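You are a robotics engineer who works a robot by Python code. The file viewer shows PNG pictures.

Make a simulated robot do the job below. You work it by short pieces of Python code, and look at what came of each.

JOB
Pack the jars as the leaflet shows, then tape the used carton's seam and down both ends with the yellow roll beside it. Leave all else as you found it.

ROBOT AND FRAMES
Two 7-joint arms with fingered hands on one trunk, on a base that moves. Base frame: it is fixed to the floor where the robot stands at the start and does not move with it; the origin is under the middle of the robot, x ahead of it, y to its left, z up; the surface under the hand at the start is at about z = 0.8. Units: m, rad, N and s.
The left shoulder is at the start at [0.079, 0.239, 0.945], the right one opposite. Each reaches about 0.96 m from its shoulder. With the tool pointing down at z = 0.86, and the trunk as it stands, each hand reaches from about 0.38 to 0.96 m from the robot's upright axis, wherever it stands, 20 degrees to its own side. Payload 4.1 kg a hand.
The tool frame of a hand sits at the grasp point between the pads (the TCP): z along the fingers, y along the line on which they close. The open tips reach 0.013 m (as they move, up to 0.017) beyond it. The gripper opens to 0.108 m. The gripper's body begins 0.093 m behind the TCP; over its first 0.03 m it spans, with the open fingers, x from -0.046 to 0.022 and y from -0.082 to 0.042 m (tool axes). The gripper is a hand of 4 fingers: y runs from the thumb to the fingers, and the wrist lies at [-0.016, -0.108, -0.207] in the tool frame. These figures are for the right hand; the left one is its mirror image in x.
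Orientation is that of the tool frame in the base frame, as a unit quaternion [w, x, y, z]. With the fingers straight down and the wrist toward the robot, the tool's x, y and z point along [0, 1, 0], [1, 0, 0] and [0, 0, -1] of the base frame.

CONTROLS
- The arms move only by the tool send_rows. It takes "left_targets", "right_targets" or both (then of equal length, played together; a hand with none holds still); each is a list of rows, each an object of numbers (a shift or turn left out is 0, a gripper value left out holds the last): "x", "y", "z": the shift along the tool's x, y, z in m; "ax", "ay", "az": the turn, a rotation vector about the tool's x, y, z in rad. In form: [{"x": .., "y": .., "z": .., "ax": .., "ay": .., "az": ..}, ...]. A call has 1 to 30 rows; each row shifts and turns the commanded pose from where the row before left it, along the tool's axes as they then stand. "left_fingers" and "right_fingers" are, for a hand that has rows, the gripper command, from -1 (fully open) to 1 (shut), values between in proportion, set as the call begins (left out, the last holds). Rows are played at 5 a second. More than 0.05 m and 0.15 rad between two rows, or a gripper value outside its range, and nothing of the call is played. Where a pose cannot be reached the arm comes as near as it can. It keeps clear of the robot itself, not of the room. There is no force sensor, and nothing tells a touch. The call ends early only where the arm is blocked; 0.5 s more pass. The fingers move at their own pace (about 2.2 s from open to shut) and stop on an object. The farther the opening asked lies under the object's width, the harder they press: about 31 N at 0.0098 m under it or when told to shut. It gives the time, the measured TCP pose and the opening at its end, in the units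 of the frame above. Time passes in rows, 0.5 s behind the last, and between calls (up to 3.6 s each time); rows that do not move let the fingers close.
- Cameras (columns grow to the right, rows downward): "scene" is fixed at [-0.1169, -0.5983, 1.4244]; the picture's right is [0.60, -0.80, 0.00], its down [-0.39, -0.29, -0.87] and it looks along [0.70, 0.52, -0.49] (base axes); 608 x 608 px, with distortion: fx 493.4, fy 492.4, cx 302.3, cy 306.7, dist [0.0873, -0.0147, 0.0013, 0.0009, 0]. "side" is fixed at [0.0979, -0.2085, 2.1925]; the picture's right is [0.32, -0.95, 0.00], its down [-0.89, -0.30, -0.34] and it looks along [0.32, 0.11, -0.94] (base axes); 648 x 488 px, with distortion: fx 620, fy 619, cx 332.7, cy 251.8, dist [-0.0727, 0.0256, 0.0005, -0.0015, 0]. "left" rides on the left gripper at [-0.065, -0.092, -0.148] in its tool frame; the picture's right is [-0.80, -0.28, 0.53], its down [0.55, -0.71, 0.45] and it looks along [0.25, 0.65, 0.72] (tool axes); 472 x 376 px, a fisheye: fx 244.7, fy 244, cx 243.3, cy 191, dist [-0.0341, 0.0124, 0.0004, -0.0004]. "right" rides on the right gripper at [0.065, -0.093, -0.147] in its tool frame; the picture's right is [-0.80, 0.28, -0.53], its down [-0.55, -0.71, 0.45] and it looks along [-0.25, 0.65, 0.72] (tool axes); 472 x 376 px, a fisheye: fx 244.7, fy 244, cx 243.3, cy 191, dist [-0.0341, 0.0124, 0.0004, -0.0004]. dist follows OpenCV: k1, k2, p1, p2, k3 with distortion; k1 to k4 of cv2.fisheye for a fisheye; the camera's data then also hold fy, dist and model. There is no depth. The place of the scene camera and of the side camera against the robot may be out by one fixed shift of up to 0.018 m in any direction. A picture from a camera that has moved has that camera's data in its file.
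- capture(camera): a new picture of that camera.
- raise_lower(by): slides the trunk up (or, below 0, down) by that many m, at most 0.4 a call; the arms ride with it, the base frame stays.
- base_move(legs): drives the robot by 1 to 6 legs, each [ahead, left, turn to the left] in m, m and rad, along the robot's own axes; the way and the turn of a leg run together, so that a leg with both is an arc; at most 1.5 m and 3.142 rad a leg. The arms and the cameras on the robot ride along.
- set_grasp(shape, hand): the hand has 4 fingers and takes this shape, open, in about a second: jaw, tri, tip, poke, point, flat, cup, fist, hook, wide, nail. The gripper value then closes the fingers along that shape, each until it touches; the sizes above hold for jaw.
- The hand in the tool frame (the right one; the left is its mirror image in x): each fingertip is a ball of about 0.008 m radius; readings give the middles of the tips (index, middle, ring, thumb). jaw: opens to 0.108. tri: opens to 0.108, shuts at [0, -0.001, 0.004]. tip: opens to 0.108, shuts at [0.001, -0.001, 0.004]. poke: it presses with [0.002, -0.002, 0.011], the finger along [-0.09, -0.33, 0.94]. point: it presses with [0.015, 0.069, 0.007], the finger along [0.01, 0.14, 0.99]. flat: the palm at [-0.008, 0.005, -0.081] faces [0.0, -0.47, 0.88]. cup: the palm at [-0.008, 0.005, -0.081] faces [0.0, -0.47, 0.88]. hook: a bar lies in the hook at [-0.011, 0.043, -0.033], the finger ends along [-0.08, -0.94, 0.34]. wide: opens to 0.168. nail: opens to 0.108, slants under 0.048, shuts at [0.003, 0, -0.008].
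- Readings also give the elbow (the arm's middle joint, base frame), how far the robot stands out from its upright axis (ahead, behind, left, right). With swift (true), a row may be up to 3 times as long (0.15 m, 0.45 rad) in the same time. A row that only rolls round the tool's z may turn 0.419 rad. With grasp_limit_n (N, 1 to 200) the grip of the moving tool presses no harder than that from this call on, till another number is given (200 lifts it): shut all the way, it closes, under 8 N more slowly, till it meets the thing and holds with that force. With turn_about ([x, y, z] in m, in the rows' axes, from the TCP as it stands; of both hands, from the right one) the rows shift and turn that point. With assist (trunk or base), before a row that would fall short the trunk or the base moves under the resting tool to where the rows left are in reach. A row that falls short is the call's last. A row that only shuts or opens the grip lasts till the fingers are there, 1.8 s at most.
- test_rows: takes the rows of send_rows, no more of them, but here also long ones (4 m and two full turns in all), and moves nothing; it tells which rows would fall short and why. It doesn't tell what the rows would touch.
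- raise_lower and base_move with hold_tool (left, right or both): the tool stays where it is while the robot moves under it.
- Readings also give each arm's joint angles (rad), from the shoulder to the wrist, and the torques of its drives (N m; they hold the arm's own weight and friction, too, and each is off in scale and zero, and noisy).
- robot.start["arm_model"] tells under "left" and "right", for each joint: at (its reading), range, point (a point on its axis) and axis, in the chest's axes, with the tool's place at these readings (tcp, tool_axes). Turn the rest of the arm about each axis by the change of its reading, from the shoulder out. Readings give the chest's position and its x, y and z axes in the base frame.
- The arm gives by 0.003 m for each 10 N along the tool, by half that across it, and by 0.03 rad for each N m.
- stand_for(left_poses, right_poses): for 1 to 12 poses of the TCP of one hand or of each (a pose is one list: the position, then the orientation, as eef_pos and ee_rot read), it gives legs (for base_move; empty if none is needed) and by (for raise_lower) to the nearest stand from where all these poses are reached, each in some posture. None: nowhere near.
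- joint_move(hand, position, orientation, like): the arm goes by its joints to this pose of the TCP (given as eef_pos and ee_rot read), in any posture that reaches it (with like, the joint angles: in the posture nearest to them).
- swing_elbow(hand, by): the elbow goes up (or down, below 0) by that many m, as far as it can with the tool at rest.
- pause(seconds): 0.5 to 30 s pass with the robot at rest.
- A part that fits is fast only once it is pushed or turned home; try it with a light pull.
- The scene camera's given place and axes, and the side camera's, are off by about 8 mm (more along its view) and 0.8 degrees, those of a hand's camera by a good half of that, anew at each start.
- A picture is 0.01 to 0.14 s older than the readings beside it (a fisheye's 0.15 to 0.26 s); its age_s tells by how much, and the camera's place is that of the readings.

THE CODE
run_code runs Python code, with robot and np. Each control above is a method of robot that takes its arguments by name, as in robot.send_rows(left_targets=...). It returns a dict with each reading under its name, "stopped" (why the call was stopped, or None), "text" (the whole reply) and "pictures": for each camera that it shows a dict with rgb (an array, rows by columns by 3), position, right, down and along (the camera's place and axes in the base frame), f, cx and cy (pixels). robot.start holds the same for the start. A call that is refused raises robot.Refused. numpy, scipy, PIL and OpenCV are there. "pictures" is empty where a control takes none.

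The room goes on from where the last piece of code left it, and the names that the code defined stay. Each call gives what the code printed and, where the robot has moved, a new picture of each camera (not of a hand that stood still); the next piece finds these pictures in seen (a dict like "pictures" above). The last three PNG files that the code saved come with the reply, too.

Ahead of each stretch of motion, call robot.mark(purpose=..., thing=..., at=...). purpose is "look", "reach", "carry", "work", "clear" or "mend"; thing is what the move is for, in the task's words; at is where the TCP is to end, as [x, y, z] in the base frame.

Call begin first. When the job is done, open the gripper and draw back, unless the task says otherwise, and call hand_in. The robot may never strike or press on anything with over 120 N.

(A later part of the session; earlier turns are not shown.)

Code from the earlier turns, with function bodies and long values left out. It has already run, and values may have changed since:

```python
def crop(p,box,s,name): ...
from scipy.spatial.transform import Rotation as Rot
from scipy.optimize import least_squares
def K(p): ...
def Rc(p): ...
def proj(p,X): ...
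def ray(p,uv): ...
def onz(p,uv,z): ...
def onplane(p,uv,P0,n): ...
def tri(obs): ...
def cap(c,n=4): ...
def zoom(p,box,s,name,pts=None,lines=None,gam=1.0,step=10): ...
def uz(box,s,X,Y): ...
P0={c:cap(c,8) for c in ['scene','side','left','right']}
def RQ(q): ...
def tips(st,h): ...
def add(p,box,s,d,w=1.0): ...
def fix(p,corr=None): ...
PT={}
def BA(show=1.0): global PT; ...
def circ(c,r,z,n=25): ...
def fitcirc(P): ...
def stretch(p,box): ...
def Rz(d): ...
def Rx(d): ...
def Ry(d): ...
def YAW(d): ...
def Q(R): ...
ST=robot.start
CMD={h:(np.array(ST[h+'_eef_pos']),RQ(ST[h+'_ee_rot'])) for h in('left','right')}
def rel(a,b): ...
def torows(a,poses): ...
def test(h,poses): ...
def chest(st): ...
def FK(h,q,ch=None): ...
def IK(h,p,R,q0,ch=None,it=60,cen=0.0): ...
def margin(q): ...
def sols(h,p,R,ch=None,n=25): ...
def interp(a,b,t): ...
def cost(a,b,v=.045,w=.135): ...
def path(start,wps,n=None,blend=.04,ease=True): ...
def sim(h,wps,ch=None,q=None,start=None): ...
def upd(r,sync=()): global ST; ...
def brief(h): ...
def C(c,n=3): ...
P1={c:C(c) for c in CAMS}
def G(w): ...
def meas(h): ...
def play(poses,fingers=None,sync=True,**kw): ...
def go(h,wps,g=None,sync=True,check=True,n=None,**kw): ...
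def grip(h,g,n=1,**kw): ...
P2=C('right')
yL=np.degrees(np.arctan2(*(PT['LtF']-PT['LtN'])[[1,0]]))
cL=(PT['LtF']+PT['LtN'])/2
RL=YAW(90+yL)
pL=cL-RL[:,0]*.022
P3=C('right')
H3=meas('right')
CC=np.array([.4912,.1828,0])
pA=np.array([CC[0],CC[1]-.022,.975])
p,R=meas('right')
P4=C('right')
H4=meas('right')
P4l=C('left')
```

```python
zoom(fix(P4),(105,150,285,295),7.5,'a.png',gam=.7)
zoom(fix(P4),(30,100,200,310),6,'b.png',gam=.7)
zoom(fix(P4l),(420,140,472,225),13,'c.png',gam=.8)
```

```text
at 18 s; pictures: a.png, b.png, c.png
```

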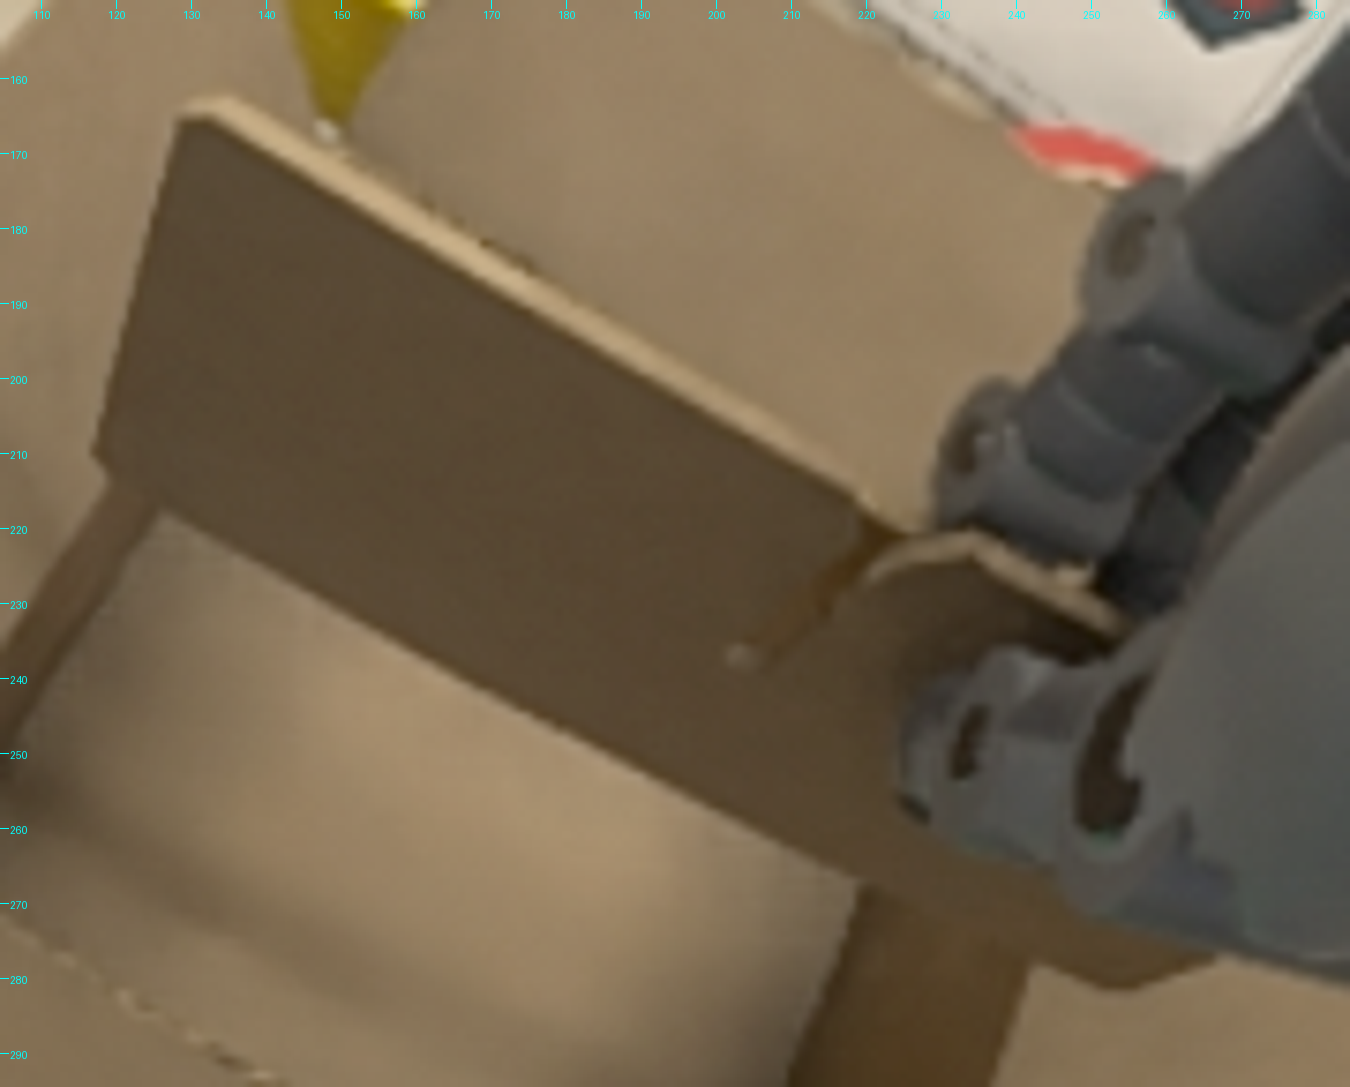

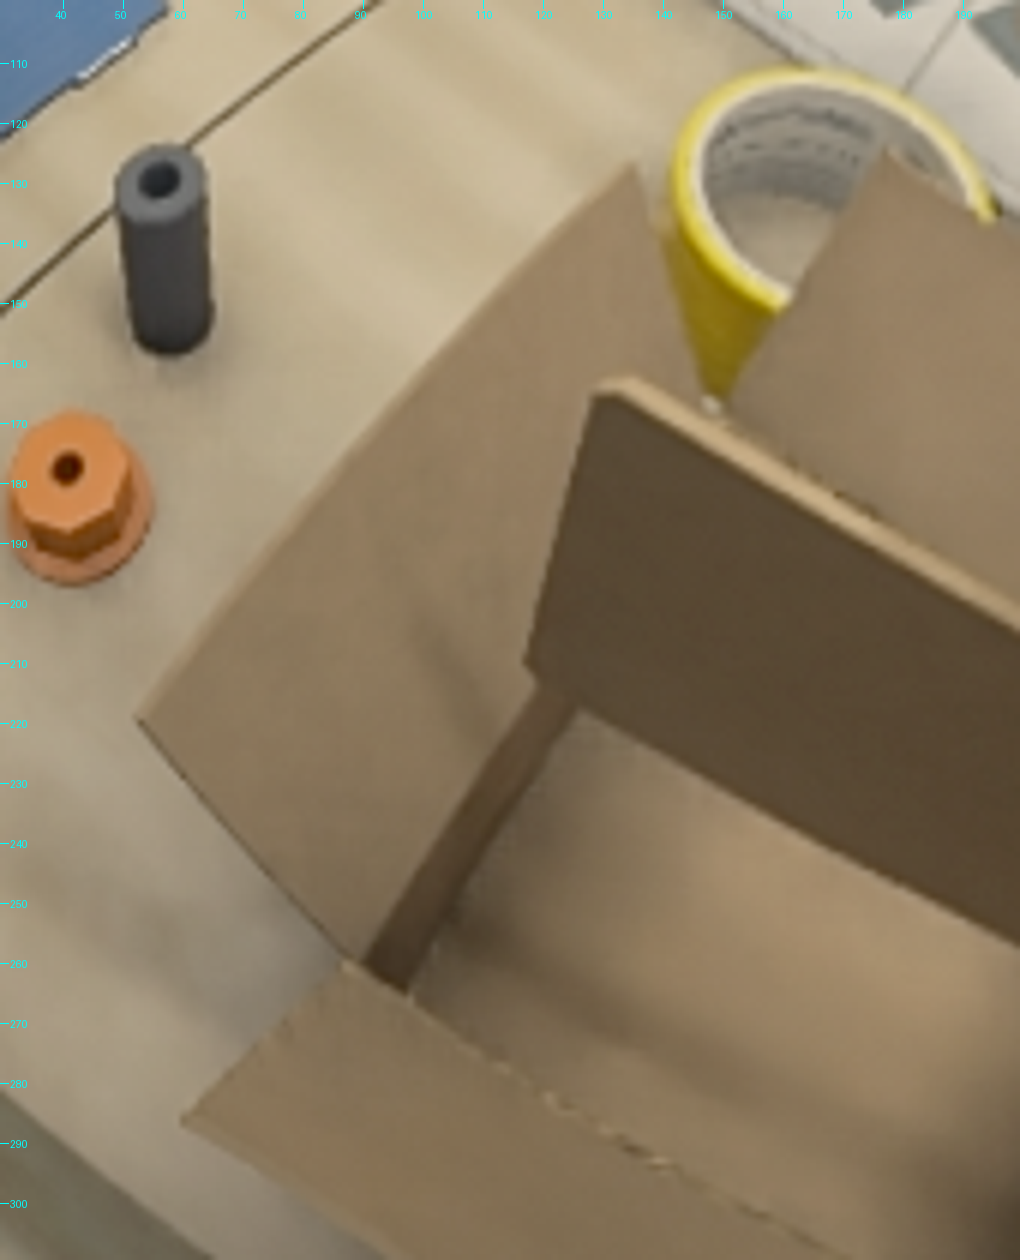

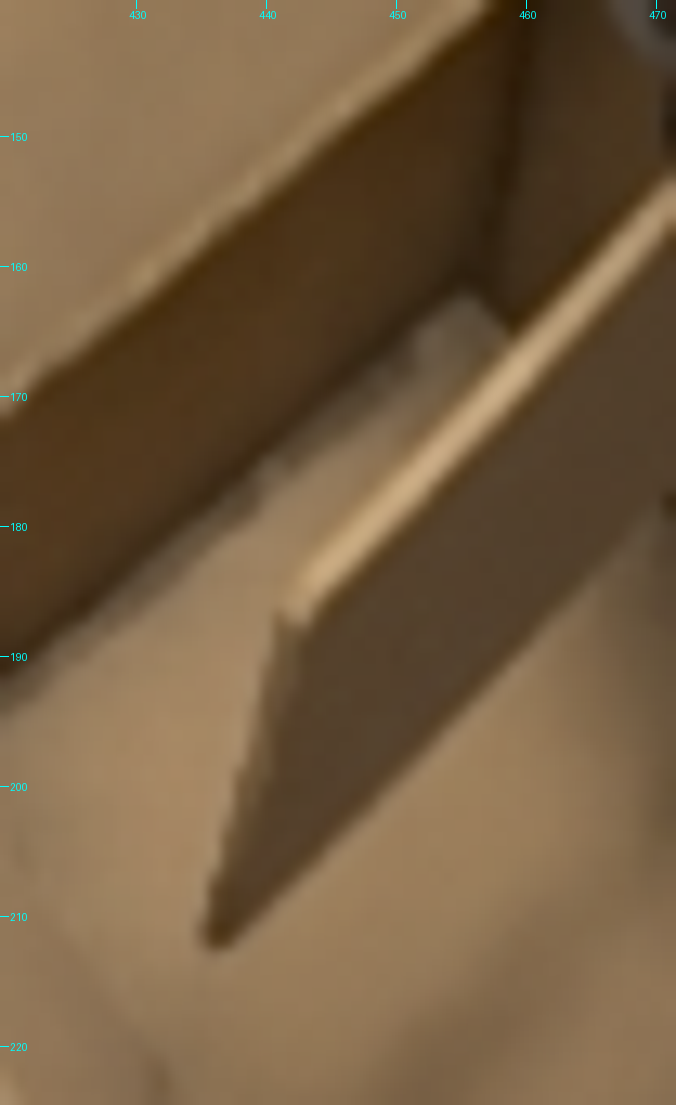

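```python
add(P4,(30,100),6,dict(spacer=(158,180),nut=(67,467),LfF=(635,160),LfN=(134,716),NfL=(178,1122),FfL=(886,147)))
add(P4,(70,110),4.6,dict(s7l=(781,75),s7f=(904,213),s7r=(963,194),b1=(852,1085),RfN=(983,1077),NfR=(800,1213)))
BA()
def E(p,box,s,pts,A,B): return [(p,uz(box,s,*q),A,B) for q in pts]
def edge_res(p,uv,A,B):
    n=np.cross(A-p['position'],B-p['position']); n/=np.linalg.norm(n)
    return n@ray(p,uv)*p['f']
def divE(p,box,s,d):
    p=fix(p); return [(p,uz(box,s,*q),k) for k,v in d.items() for q in v]
def divedges(L,H,t=.003):
    a,b=L/2,-t/2
    return dict(top=([a,b,0],[-a,b,0]),bot=([a,b,H],[-a,b,H]),left=([a,b,0],[a,b,H]),right=([-a,b,0],[-a,b,H]),leftfar=([a,-b,0],[a,-b,H]),topfar=([a,-b,0],[-a,-b,0]))
def dres(obs,o,R,L,H):
    ed=divedges(L,H); return [edge_res(p,uv,o+R@ed[k][0],o+R@ed[k][1]) for p,uv,k in obs]
def mkobs():
    rack=divE(P2,(100,130),5,dict(top=[(140,302),(480,528)],left=[(127,300),(95,440)],bot=[(105,458),(180,510),(600,752),(650,783)],right=[(680,786),(720,778)]))+\
      divE(P1['right'],(105,210),7,dict(top=[(170,270),(450,452)],right=[(680,651),(780,636)],bot=[(140,348),(210,393),(600,620),(655,650)],left=[(158,265),(128,330)]))+\
      divE(P0['right'],(40,180),4.5,dict(left=[(490,787),(530,820)],right=[(660,418),(722,388)]))
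    hand=divE(P4,(105,150),7.5,dict(top=[(215,120),(520,303),(850,497)],left=[(178,125),(135,290),(93,450)],bot=[(165,513),(500,700),(860,886),(1040,965)],right=[(1140,988),(1212,962)]))
    handl=divE(P4l,(420,140),13,dict(top=[(320,603),(670,240)],leftfar=[(278,615),(203,925)],bot=[(240,940),(450,735),(640,530)]))
    return rack,hand,handl
rack,hand,handl=mkobs()
for usel in (0,1):
    def res(x):
        L,H=x[:2]; Rr=Rot.from_rotvec(x[5:8]).as_matrix()@RL; Rh=H4[1]@Rot.from_rotvec(x[11:14]).as_matrix(); oh=H4[0]+H4[1]@x[8:11]
        pinch=H4[0]+H4[1]@np.array([0,-.0011,.002])
        return np.concatenate([dres(rack,x[2:5],Rr,L,H),dres(hand+(handl if usel else []),oh,Rh,L,H),[(pinch-oh)@Rh[:,1]/.002,(L-.150)/.003,x[5]/.02,x[6]/.02]])
    s=least_squares(res,[.15,.073,.62,-.05,.88,0,0,0,.022,0,-.014,0,0,0],x_scale=.01)
    print('L,H',s.x[:2],'rack',s.x[2:5],np.degrees(s.x[5:8]),'hand',s.x[8:11],np.degrees(s.x[11:14]),'rms',np.sqrt(np.mean(s.fun**2)))
    DL=s.x.copy()
q=fix(P4)
for z in (.886,.889):
    print('left rim',[onz(q,uz((30,100),6,*u),z) for u in [(365,960),(535,685)]],'right rim',[onz(q,uz((70,110),4.6,*u),z) for u in [(713,1022),(790,780)]])
for z in (.803,.806):
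    print('left floor',[onz(q,uz((30,100),6,*u),z) for u in [(408,992),(580,708)]],'right floor',[onz(q,uz((70,110),4.6,*u),z) for u in [(594,972),(690,730)]])
for n in ['tFL','tNR','tFR','tNL','bNL','bFR','ibFL','b1']: print(n,PT[n])
```

```text
rms 0.4356299339829968
   side Li [1.3 1.6]
   side Rt [-0.  -1.5]
   scene NfL [-1.  -0.7]
   scene RfF [ 1.  -0.9]
   scene Rt [ 0.1 -1. ]
   scene Lt [1.2 0.5]
   scene Li [0.7 1. ]
   scene Ri [0.4 1. ]
   left Li [ 2.3 -3. ]
   left Lm [ 0.6 -3. ]
   left Lr [ 1.1 -1.9]
   right Ri [ 1.3 -0.6]
   right Rm [ 1.2 -0.7]
   right Rr [1.5 0.6]
   right FfR [0.1 1.4]
   right b1 [-0.6 -1. ]
   right RfN [-0.5 -2. ]
scene [ 0.0032 -0.0007 -0.0272 -0.0114 -0.0025  0.0157]
side [-0.0029 -0.0022 -0.0045 -0.0024 -0.0044  0.0041]
left [ 0.0037  0.0022  0.0083  0.0059 -0.004  -0.0036]
right [ 0.001  -0.0021 -0.0035  0.0032 -0.0023 -0.0004]
L,H [0.1521 0.0734] rack [ 0.6202 -0.0488  0.8789] [ 0.2775 -0.4341  0.1847] hand [ 0.0246  0.0001 -0.0163] [ 3.6254 -1.0828 -3.0136] rms 0.354514197878476
L,H [0.1518 0.0738] rack [ 0.6201 -0.0489  0.8793] [ 0.3721 -0.4624  0.1789] hand [ 0.0239 -0.0012 -0.0184] [ 3.0678 -0.5219 -3.4506] rms 0.385517201850671
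left rim [array([0.4307, 0.2601, 0.886 ]), array([0.4885, 0.2609, 0.886 ])] right rim [array([0.4298, 0.1044, 0.886 ]), array([0.4965, 0.1056, 0.886 ])]
left rim [array([0.4302, 0.2597, 0.889 ]), array([0.4873, 0.2605, 0.889 ])] right rim [array([0.4293, 0.1059, 0.889 ]), array([0.4952, 0.1071, 0.889 ])]
left floor [array([0.443 , 0.2593, 0.803 ]), array([0.5229, 0.2599, 0.803 ])] right floor [array([0.4426, 0.1048, 0.803 ]), array([0.5311, 0.104 , 0.803 ])]
left floor [array([0.4426, 0.259 , 0.806 ]), array([0.5217, 0.2596, 0.806 ])] right floor [array([0.4422, 0.106 , 0.806 ]), array([0.5298, 0.1051, 0.806 ])]
tFL [0.5527 0.2601 0.8893]
tNR [0.4294 0.1053 0.8868]
tFR [0.5521 0.1046 0.8876]
tNL [0.4288 0.2612 0.8865]
bNL [0.4262 0.2613 0.7999]
bFR [0.5531 0.106  0.7994]
ibFL [0.5525 0.259  0.8041]
b1 [0.4282 0.0552 0.876 ]
at 18 s; pictures: none, as the robot has not moved
```

```python
HD=(np.array([.0243,-.0005,-.017]),Rot.from_rotvec(np.radians([3.4,-.8,-3.2])).as_matrix())
def hand_for(o,R,HD):
    Rh=R@HD[1].T; return (np.array(o)-Rh@HD[0],Rh)
CC=np.array([.4907,.1823,0]); HH=.0736
t=hand_for([CC[0],CC[1],.890+HH],YAW(0),HD); print(t[0])
go('right',[(t[0],t[1],.012)])
P5=C('right'); H5=meas('right'); P5l=C('left')
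def divlines(H,HD,L=.1518,Hh=HH):
    o=H[0]+H[1]@HD[0]; R=H[1]@HD[1]; a=L/2;b=-.0015
    return [[o+R@np.array(v) for v in [[a,b,0],[-a,b,0],[-a,b,Hh],[a,b,Hh],[a,b,0]]]]
def boxlines(c=CC,yaw=0,zs=(.803,.887)):
    return [[np.array([c[0],c[1],z])+Rz(yaw)@np.array([sx*.0615,sy*.0772,0]) for sx,sy in[(1,1),(1,-1),(-1,-1),(-1,1),(1,1)]] for z in zs]
zoom(fix(P5),(70,130,290,350),5.8,'a.png',lines=divlines(H5,HD)+boxlines(),gam=.7)
zoom(fix(P5l),(380,120,472,270),8,'b.png',lines=divlines(H5,HD)+boxlines(),gam=.8)
```

```text
[0.4909 0.1582 0.9463]
right t 19.1 pos [0.4936, 0.1577, 0.9444] err mm [ 2.7 -0.5 -1.9] rot err deg [-0.1 -0.1 -0.1] w 0.0008 q [1.782, 0.319, -1.452, 2.101, 1.075, -1.717, 2.21] elbow [0.4629, -0.1803, 1.1941] stopped None
at 19 s; pictures: scene, right, side, a.png, b.png
```

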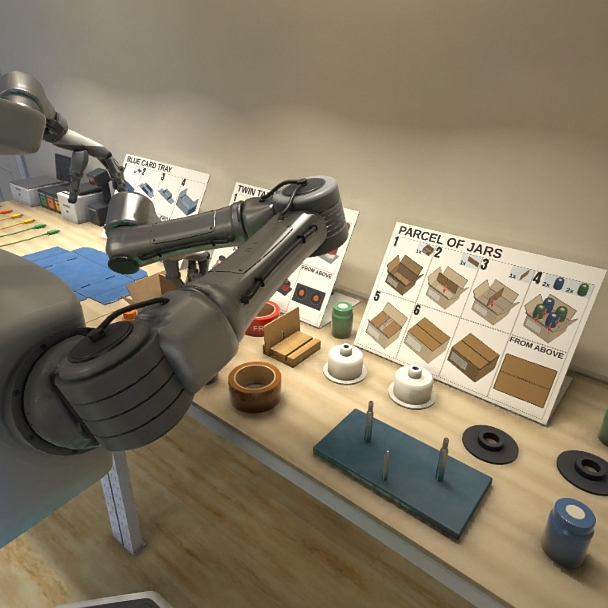

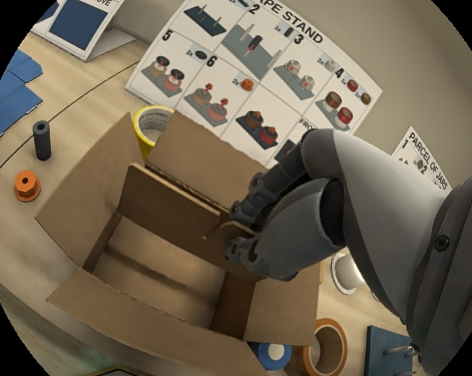

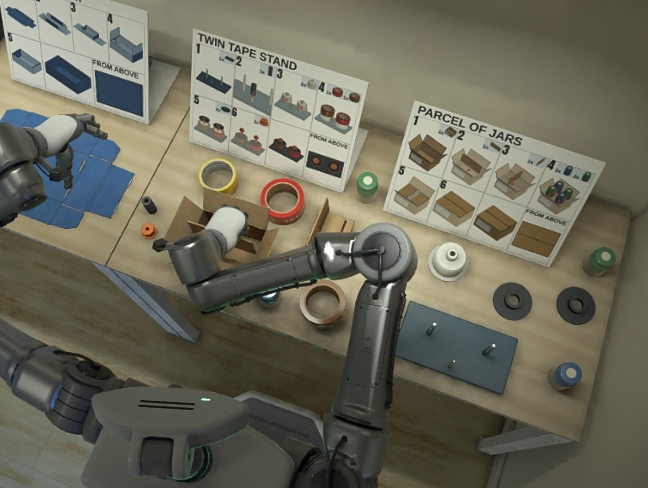

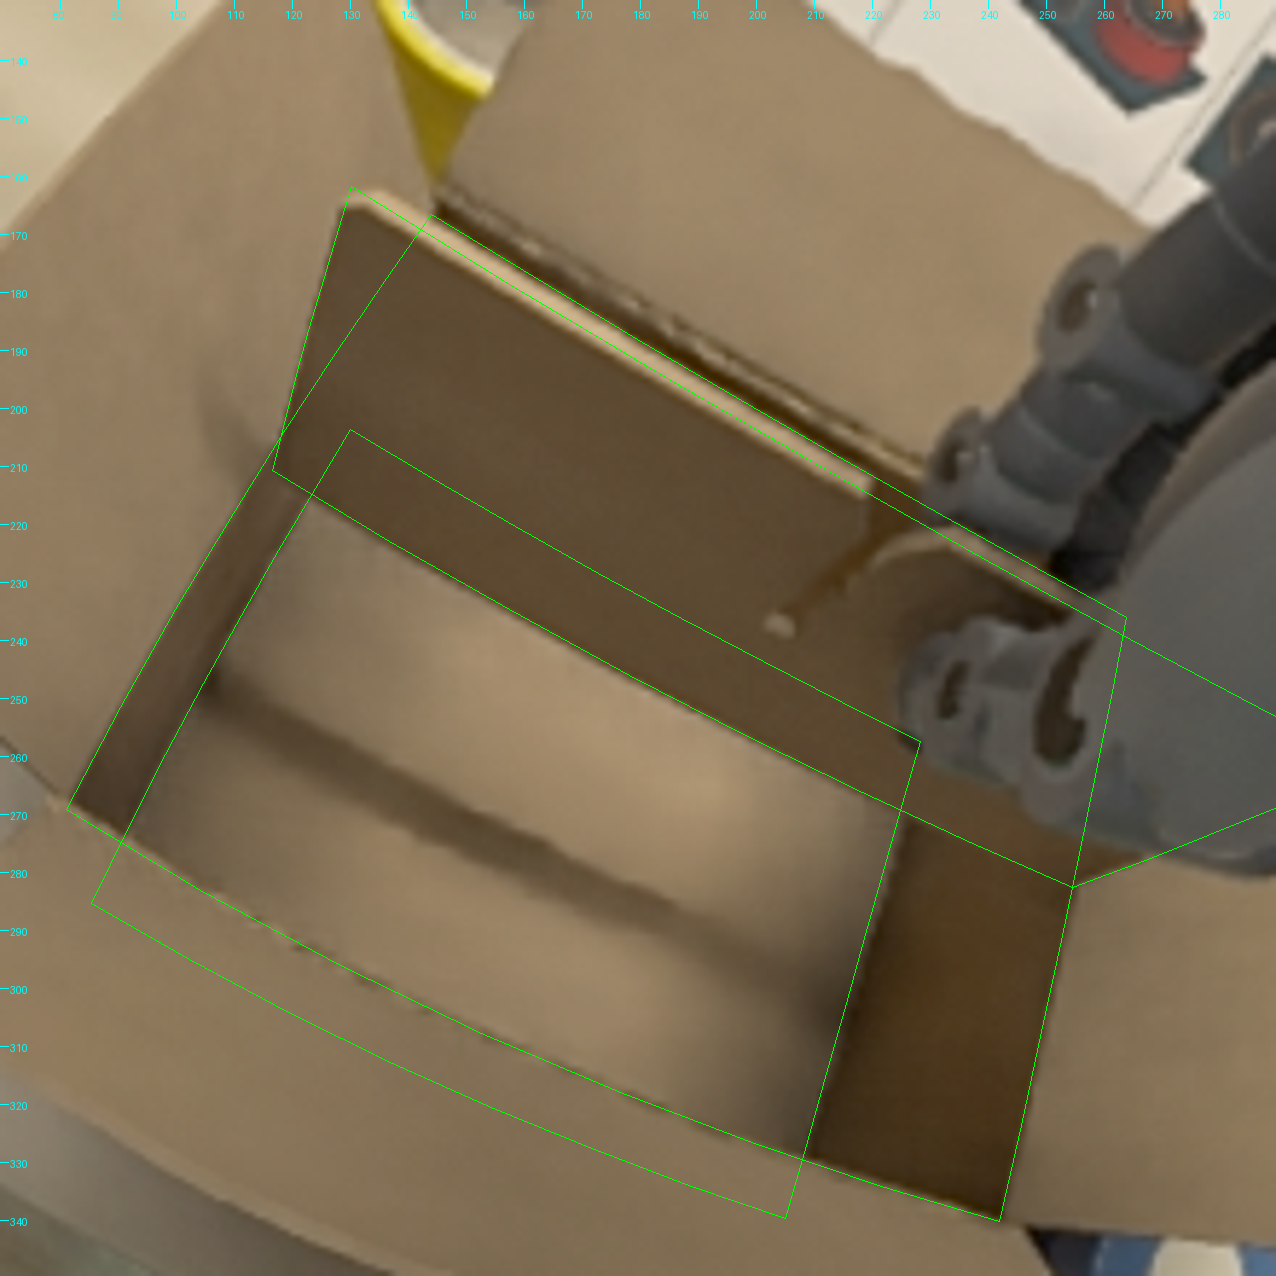

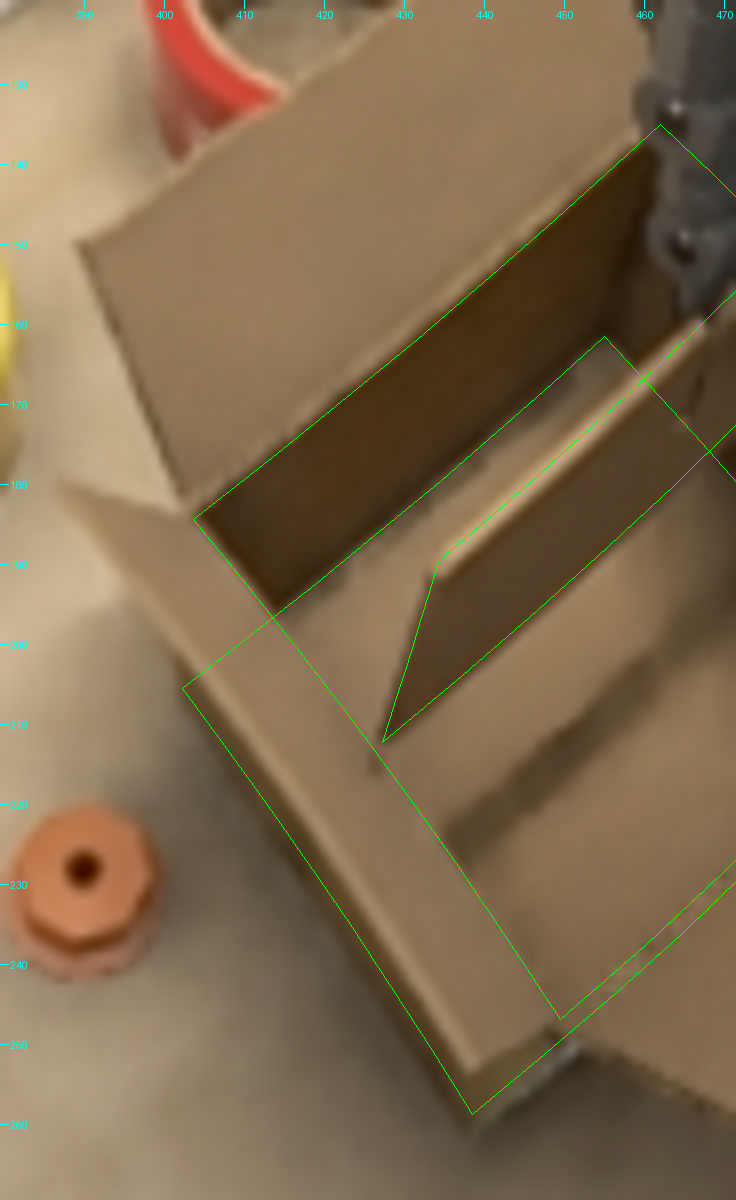

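```python
def mount(p,H): return H[1].T@(p['position']-H[0]), H[1].T@Rc(p).T
s0=robot.start
H0=(np.array(s0['right_eef_pos']),RQ(s0['right_ee_rot']))
for p,H in [(P0['right'],H0),(P3,H3),(P4,H4),(P5,H5),(seen['right'],H5)]:
    m=mount(p,H); print(m[0],np.degrees(Rot.from_matrix(m[1]@mount(P0['right'],H0)[1].T).as_rotvec()).round(2))
print(ST['text'])
f=FK('right',ST['right_joint angles']); print(f[0])
```

```text
[ 0.0648 -0.0938 -0.1458] [0. 0. 0.]
[ 0.0667 -0.0909 -0.1472] [ 0.06 -0.24  0.05]
[ 0.0669 -0.092  -0.1486] [ 0.06 -0.26 -0.01]
[ 0.0659 -0.0926 -0.147 ] [-0.03 -0.05 -0.21]
[ 0.0659 -0.0926 -0.147 ] [-0.03 -0.05 -0.21]
time_s: 19.1
left_eef_pos: [0.504, 0.4504, 1.1028]
left_ee_rot: [0.0, 0.707, 0.707, -0.001]
left_grip_width: 0.1074
left_shape: jaw
left_fingertips: [[-0.0096, 0.0605, 0.0043], [0.0102, 0.062, 0.004], [0.0285, 0.0628, -0.0002], [0.0069, -0.0617, 0.003]]
left_joint angles: [0.417, 1.543, 0.248, 2.213, 1.508, -1.621, 0.744]
left_joint torques: [8.82, 19.15, 7.78, -2.15, -0.94, 0.46, 0.17]
left_elbow: [0.1573, 0.6137, 1.1165]
right_eef_pos: [0.4936, 0.1577, 0.9444]
right_ee_rot: [0.017, 0.727, 0.686, 0.026]
right_grip_width: 0.0008
right_shape: tri
right_fingertips: [[0.0094, 0.0057, 0.0034], [-0.0091, 0.0057, 0.0041], [-0.0276, -0.0036, -0.0712], [0.0015, -0.0081, 0.0022]]
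right_joint angles: [1.782, 0.319, -1.452, 2.101, 1.075, -1.717, 2.21]
right_joint torques: [17.44, 5.17, 10.21, -1.37, -1.15, -0.42, 0.07]
right_elbow: [0.4629, -0.1803, 1.1941]
right joints allow a turn about the tool's z of: [1.047, -4.887]
trunk travel left (down, up): [-0.6, 0.34]
robot x, y, heading: [-0.0035, 0.001, 0.004]
stands out: [0.585, 0.289, 0.693, 0.303]
chest position: [0.0046, 0.0036, 1.0959]
chest axes: [[1.0, 0.0, -0.0035], [0.0, 1.0, -0.0024], [0.0035, 0.0024, 1.0]]
[0.4917 0.1577 0.9474]
at 19 s; pictures: none, as the robot has not moved
```

```python
MOUNT={'right':np.array([.065,-.093,-.147]),'left':np.array([-.065,-.092,-.148])}
MR={h:RQ(s0[h+'_ee_rot']).T@Rc(P0[h]).T for h in MOUNT}
def hand_from(p):
    h=p['cam']; R=Rc(p).T@MR[h].T; return (p['position']-R@MOUNT[h],R)
print(hand_from(P5)[0])
HD=(np.array([.0246,.0000,-.0165]),Rot.from_rotvec(np.radians([3.5,-1.0,-3.1])).as_matrix())
t=hand_for([CC[0],CC[1],.811+HH],YAW(0),HD); print(t[0])
p,R=meas('right')
go('right',[(t[0]+[0,0,.065],t[1],.008,.005),(t[0],t[1],.012)])
P6=C('right'); H6=hand_from(P6); P6l=C('left'); print(H6[0])
zoom(fix(P6),(40,90,300,376),4.6,'a.png',lines=divlines(H6,HD)+boxlines(),gam=.7)
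zoom(fix(P6l),(380,120,472,270),8,'b.png',lines=divlines(H6,HD)+boxlines(),gam=.8)
```

```text
[0.4943 0.1588 0.9446]
[0.4904 0.158  0.8677]
right t 21.2 pos [0.4912, 0.1573, 0.8654] err mm [ 0.8 -0.7 -2.3] rot err deg [-0.3  0.  -0.2] w 0.0007 q [1.684, 0.258, -1.592, 2.08, 0.929, -1.679, 2.278] elbow [0.4696, -0.1728, 1.1452] stopped None
[0.4923 0.1594 0.8662]
at 21 s; pictures: scene, right, side, a.png, b.png
```

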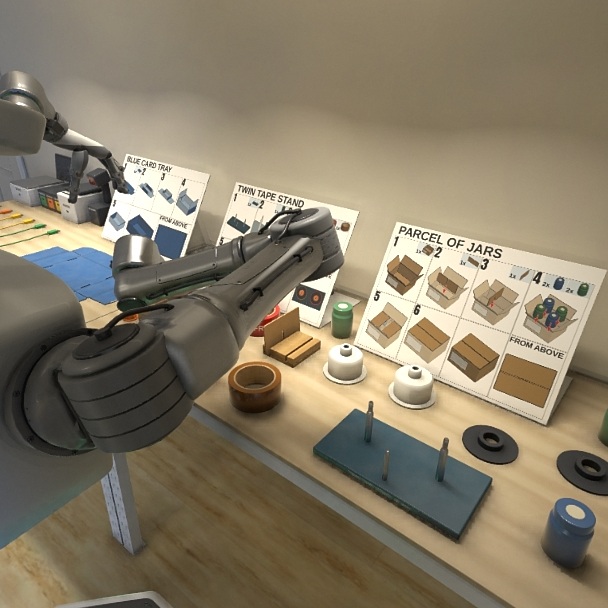

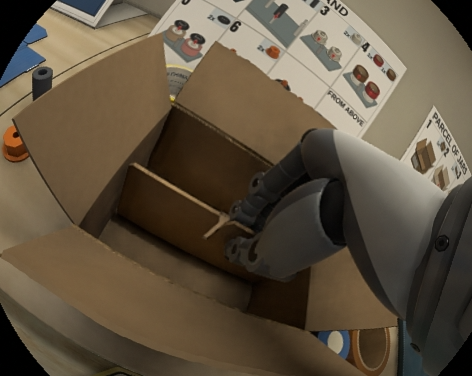

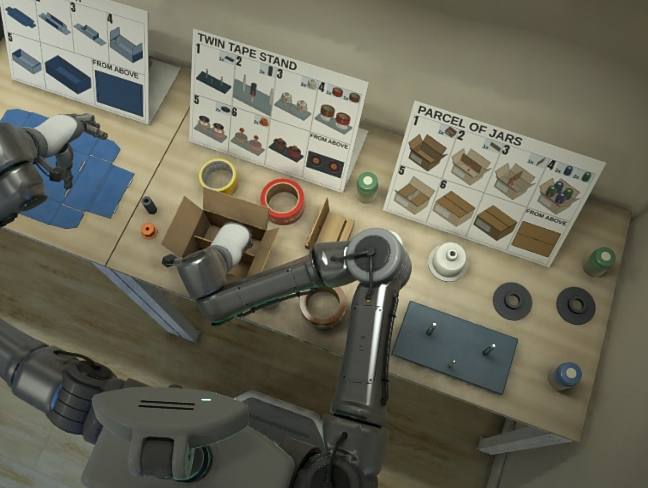

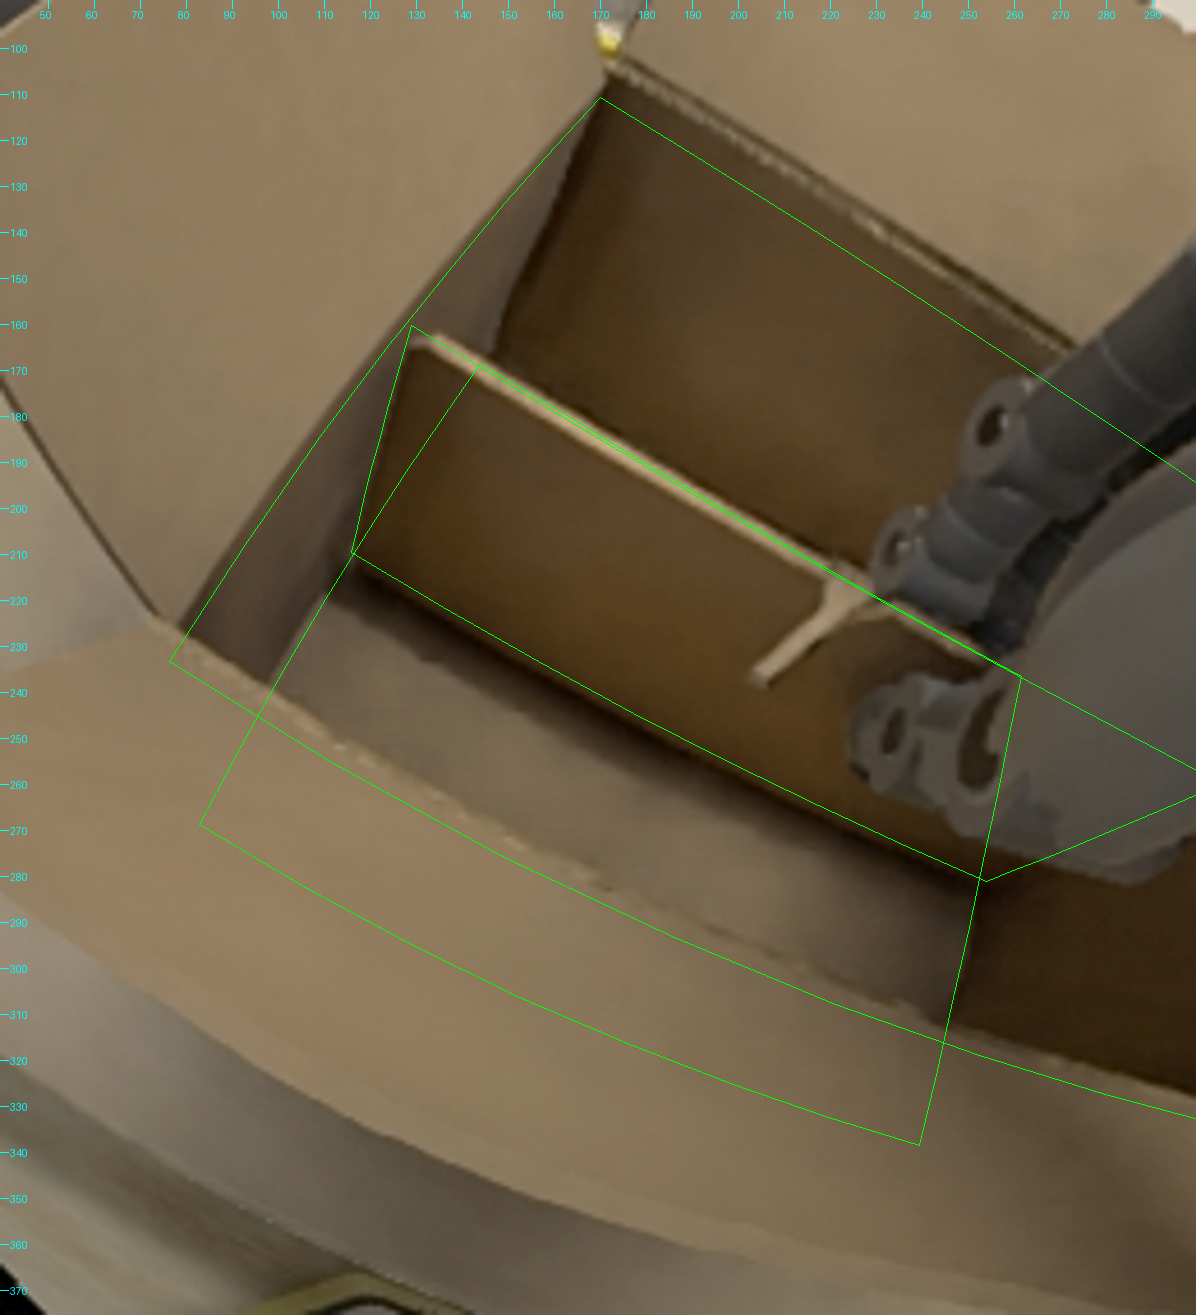

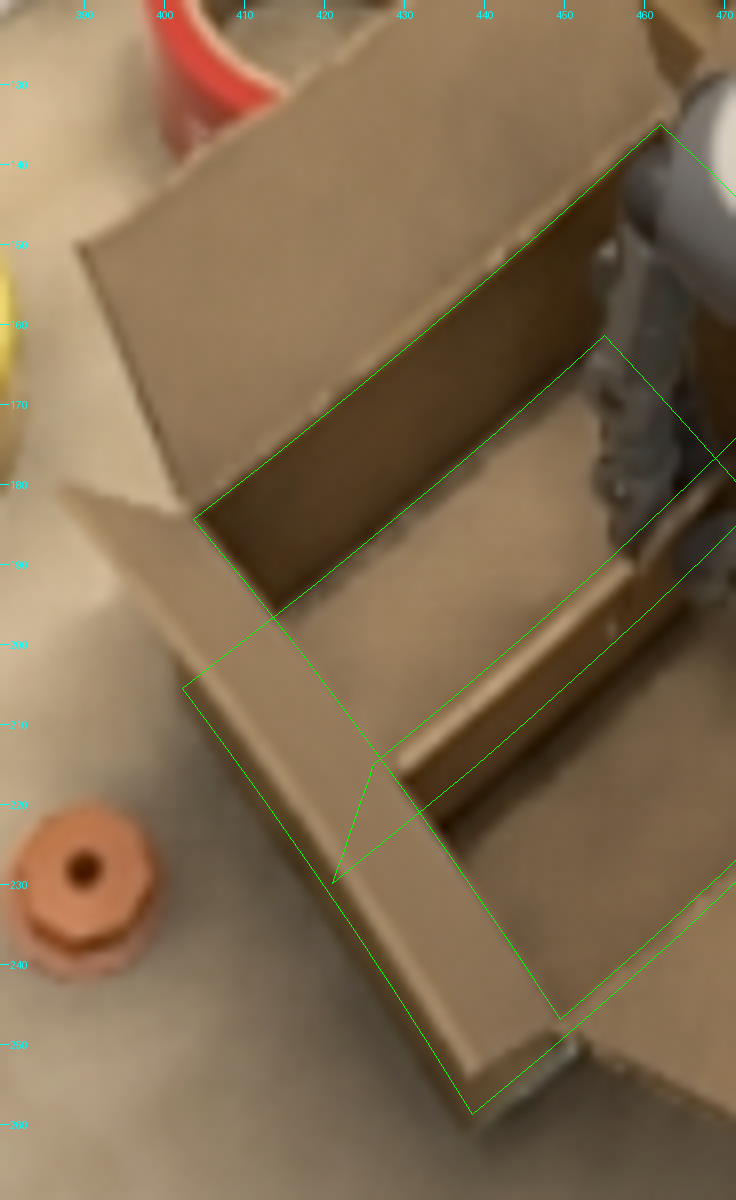

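```python
q=fix(P6); ql=fix(P6l)
bx,s=(40,90),4.6
for z in (.887,.889,.891):
    print(z,'R far rim',[onz(q,uz(bx,s,*u),z)[:2] for u in [(615,78),(850,222),(1060,357)]],'R near rim',[onz(q,uz(bx,s,*u),z)[:2] for u in [(185,630),(590,872),(945,1022),(1190,1093)]])
    print(z,'L far rim',[onz(ql,uz((380,120),8,*u),z)[:2] for u in [(200,508),(420,330),(640,137)]],'L near',[onz(ql,uz((380,120),8,*u),z)[:2] for u in [(600,990),(720,885)]])
for z in (.880,.883):
    print(z,'R top',[onz(q,uz(bx,s,*u),z)[:2] for u in [(440,344),(620,457),(815,573)]],'L top',[onz(ql,uz((380,120),8,*u),z)[:2] for u in [(405,760),(520,663),(625,570)]])
    print(z-HH,'R bot',[onz(q,uz(bx,s,*u),z-HH)[:2] for u in [(360,563),(660,738),(950,875)]],'L bot',[onz(ql,uz((380,120),8,*u),z-HH)[:2] for u in [(435,810),(560,705)]])
zoom(q,(100,150,280,300),7.5,'a.png',gam=.55)
zoom(ql,(415,170,472,235),16,'b.png',gam=.6)
```

```text
0.887 R far rim [array([0.5592, 0.26  ]), array([0.5601, 0.2084]), array([0.5611, 0.1597])] R near rim [array([0.4334, 0.2599]), array([0.4323, 0.2054]), array([0.4321, 0.1555]), array([0.4331, 0.1109])]
0.887 L far rim [array([0.5533, 0.2569]), array([0.5533, 0.1913]), array([0.5533, 0.1121])] L near [array([0.4285, 0.2499]), array([0.4278, 0.2177])]
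0.889 R far rim [array([0.5566, 0.2595]), array([0.5574, 0.2088]), array([0.5584, 0.1608])] R near rim [array([0.4328, 0.2594]), array([0.4317, 0.2058]), array([0.4315, 0.1567]), array([0.4324, 0.1128])]
0.889 L far rim [array([0.5525, 0.2576]), array([0.5525, 0.1924]), array([0.5525, 0.1137])] L near [array([0.4284, 0.2507]), array([0.4277, 0.2186])]
0.891 R far rim [array([0.5539, 0.259 ]), array([0.5547, 0.2091]), array([0.5557, 0.1619])] R near rim [array([0.4321, 0.259 ]), array([0.4311, 0.2062]), array([0.4309, 0.1579]), array([0.4318, 0.1147])]
0.891 L far rim [array([0.5517, 0.2583]), array([0.5517, 0.1935]), array([0.5517, 0.1152])] L near [array([0.4284, 0.2514]), array([0.4277, 0.2196])]
0.88 R top [array([0.4928, 0.2551]), array([0.4922, 0.2234]), array([0.4918, 0.1895])] L top [array([0.4883, 0.2531]), array([0.4882, 0.2209]), array([0.4879, 0.1888])]
0.8064 R bot [array([0.4912, 0.257 ]), array([0.4903, 0.1867]), array([0.4906, 0.1149])] L bot [array([0.4897, 0.2278]), array([0.4892, 0.1861])]
0.883 R top [array([0.4905, 0.2545]), array([0.49  , 0.2235]), array([0.4896, 0.1904])] L top [array([0.4877, 0.2542]), array([0.4875, 0.2222]), array([0.4873, 0.1905])]
0.8094 R bot [array([0.4898, 0.2566]), array([0.4889, 0.1874]), array([0.4892, 0.1165])] L bot [array([0.4892, 0.2289]), array([0.4887, 0.1875])]
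at 21 s; pictures: a.png, b.png
```

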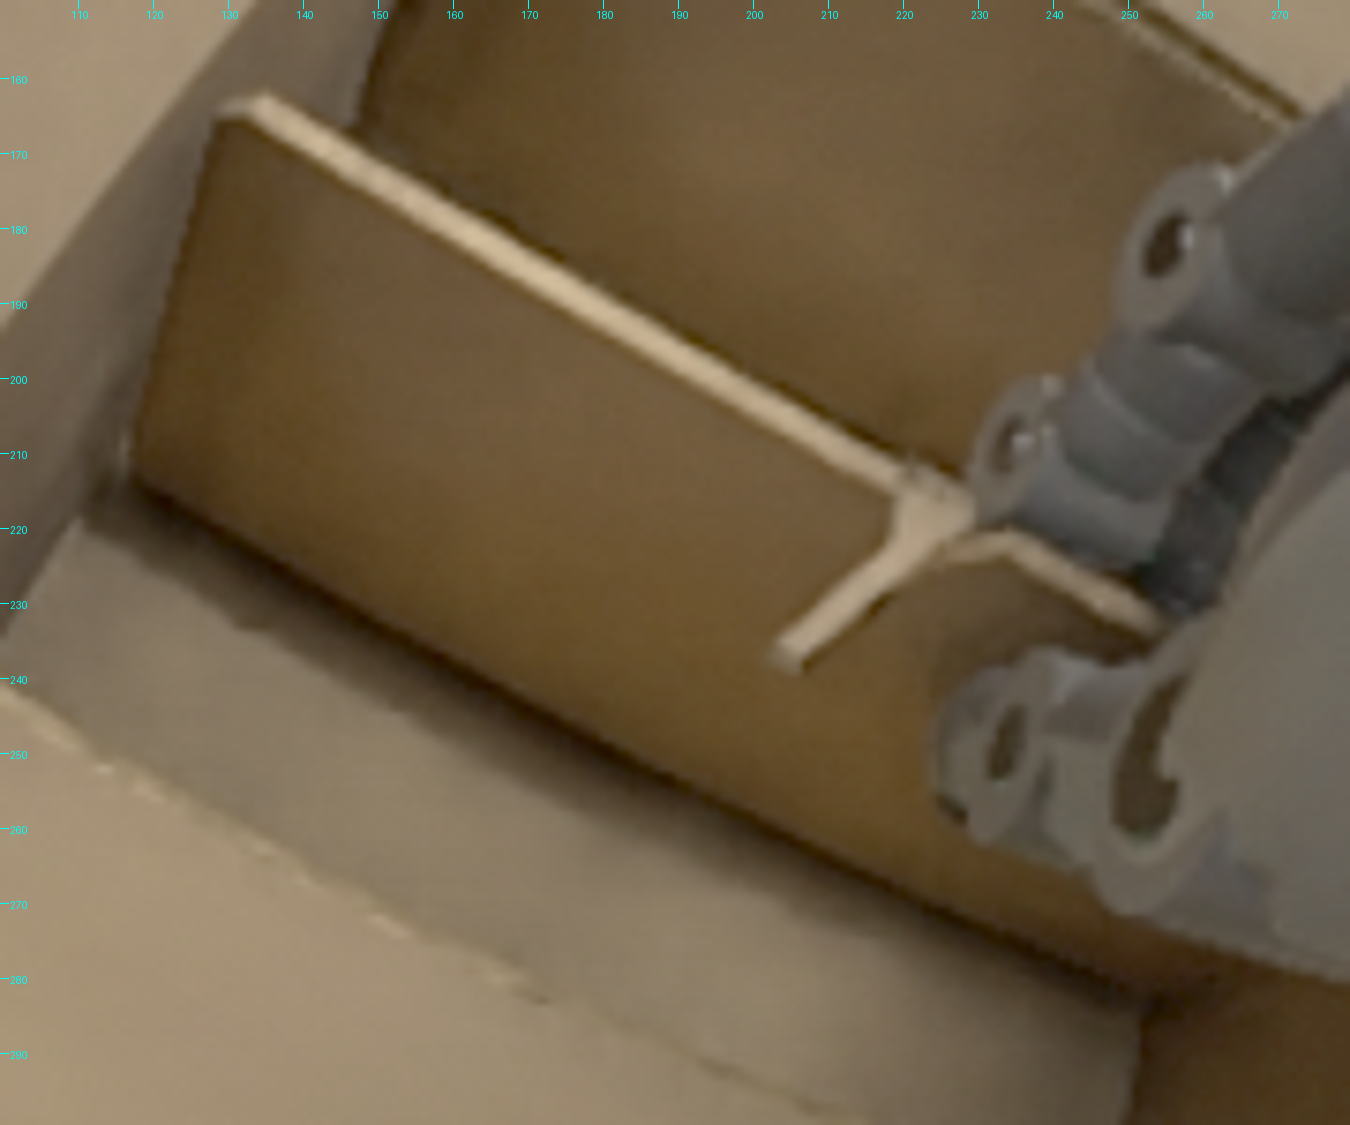

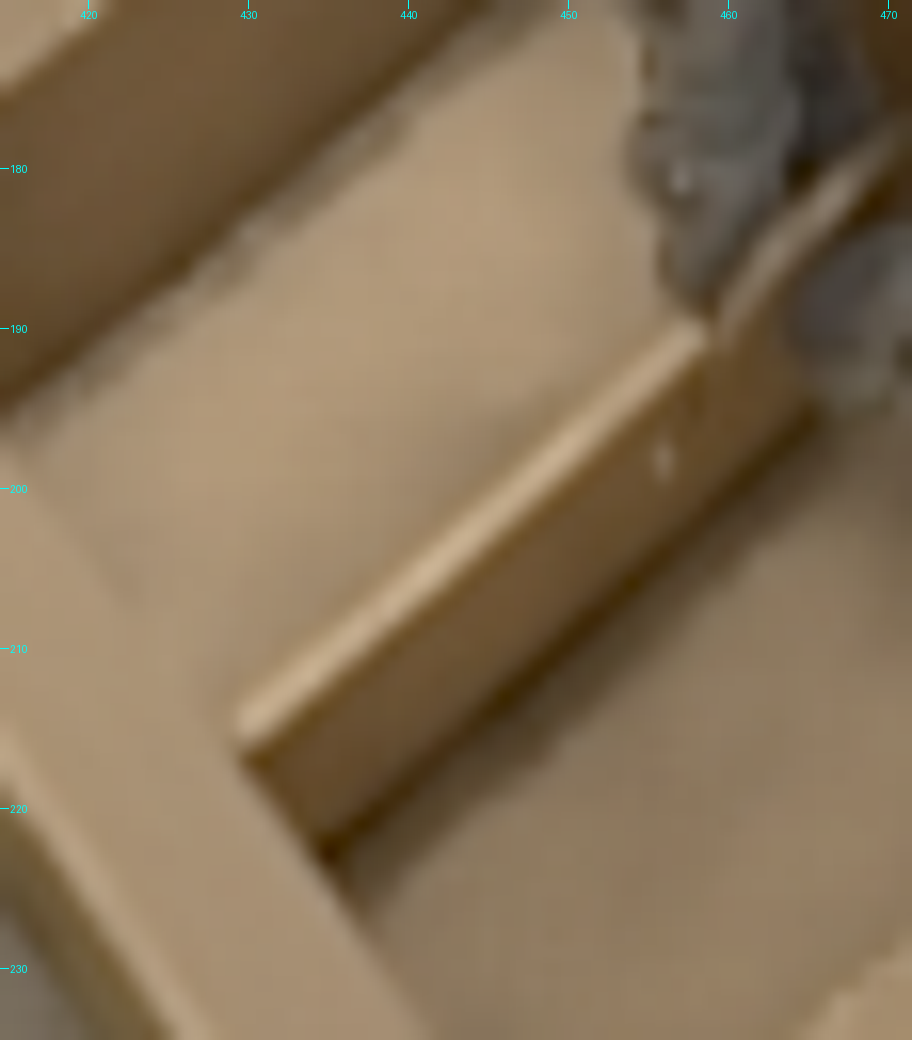

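```python
p,R=CMD['right']
go('right',[(p+[.0025,0,-.002],R,.003,.001),(p+[.0025,0,-.007],R,.003)],sync=False)
P7=C('right'); P7l=C('left'); q=fix(P7); ql=fix(P7l); print(hand_from(P7)[0], ST['right_joint torques'])
zoom(q,(100,150,280,300),7.5,'a.png',gam=.55)
zoom(ql,(415,170,472,235),16,'b.png',gam=.6)
```

```text
right t 22.5 pos [0.4931, 0.1576, 0.8625] err mm [ 0.2 -0.4  1.8] rot err deg [-0.1 -0.1 -0.1] w 0.0008 q [1.677, 0.258, -1.599, 2.073, 0.916, -1.674, 2.276] elbow [0.4712, -0.1745, 1.1413] stopped None
[0.4932 0.1596 0.8632] [15.55, 3.96, 8.16, -0.12, -0.57, 0.17, -0.01]
at 22 s; pictures: scene, side, a.png, b.png
```

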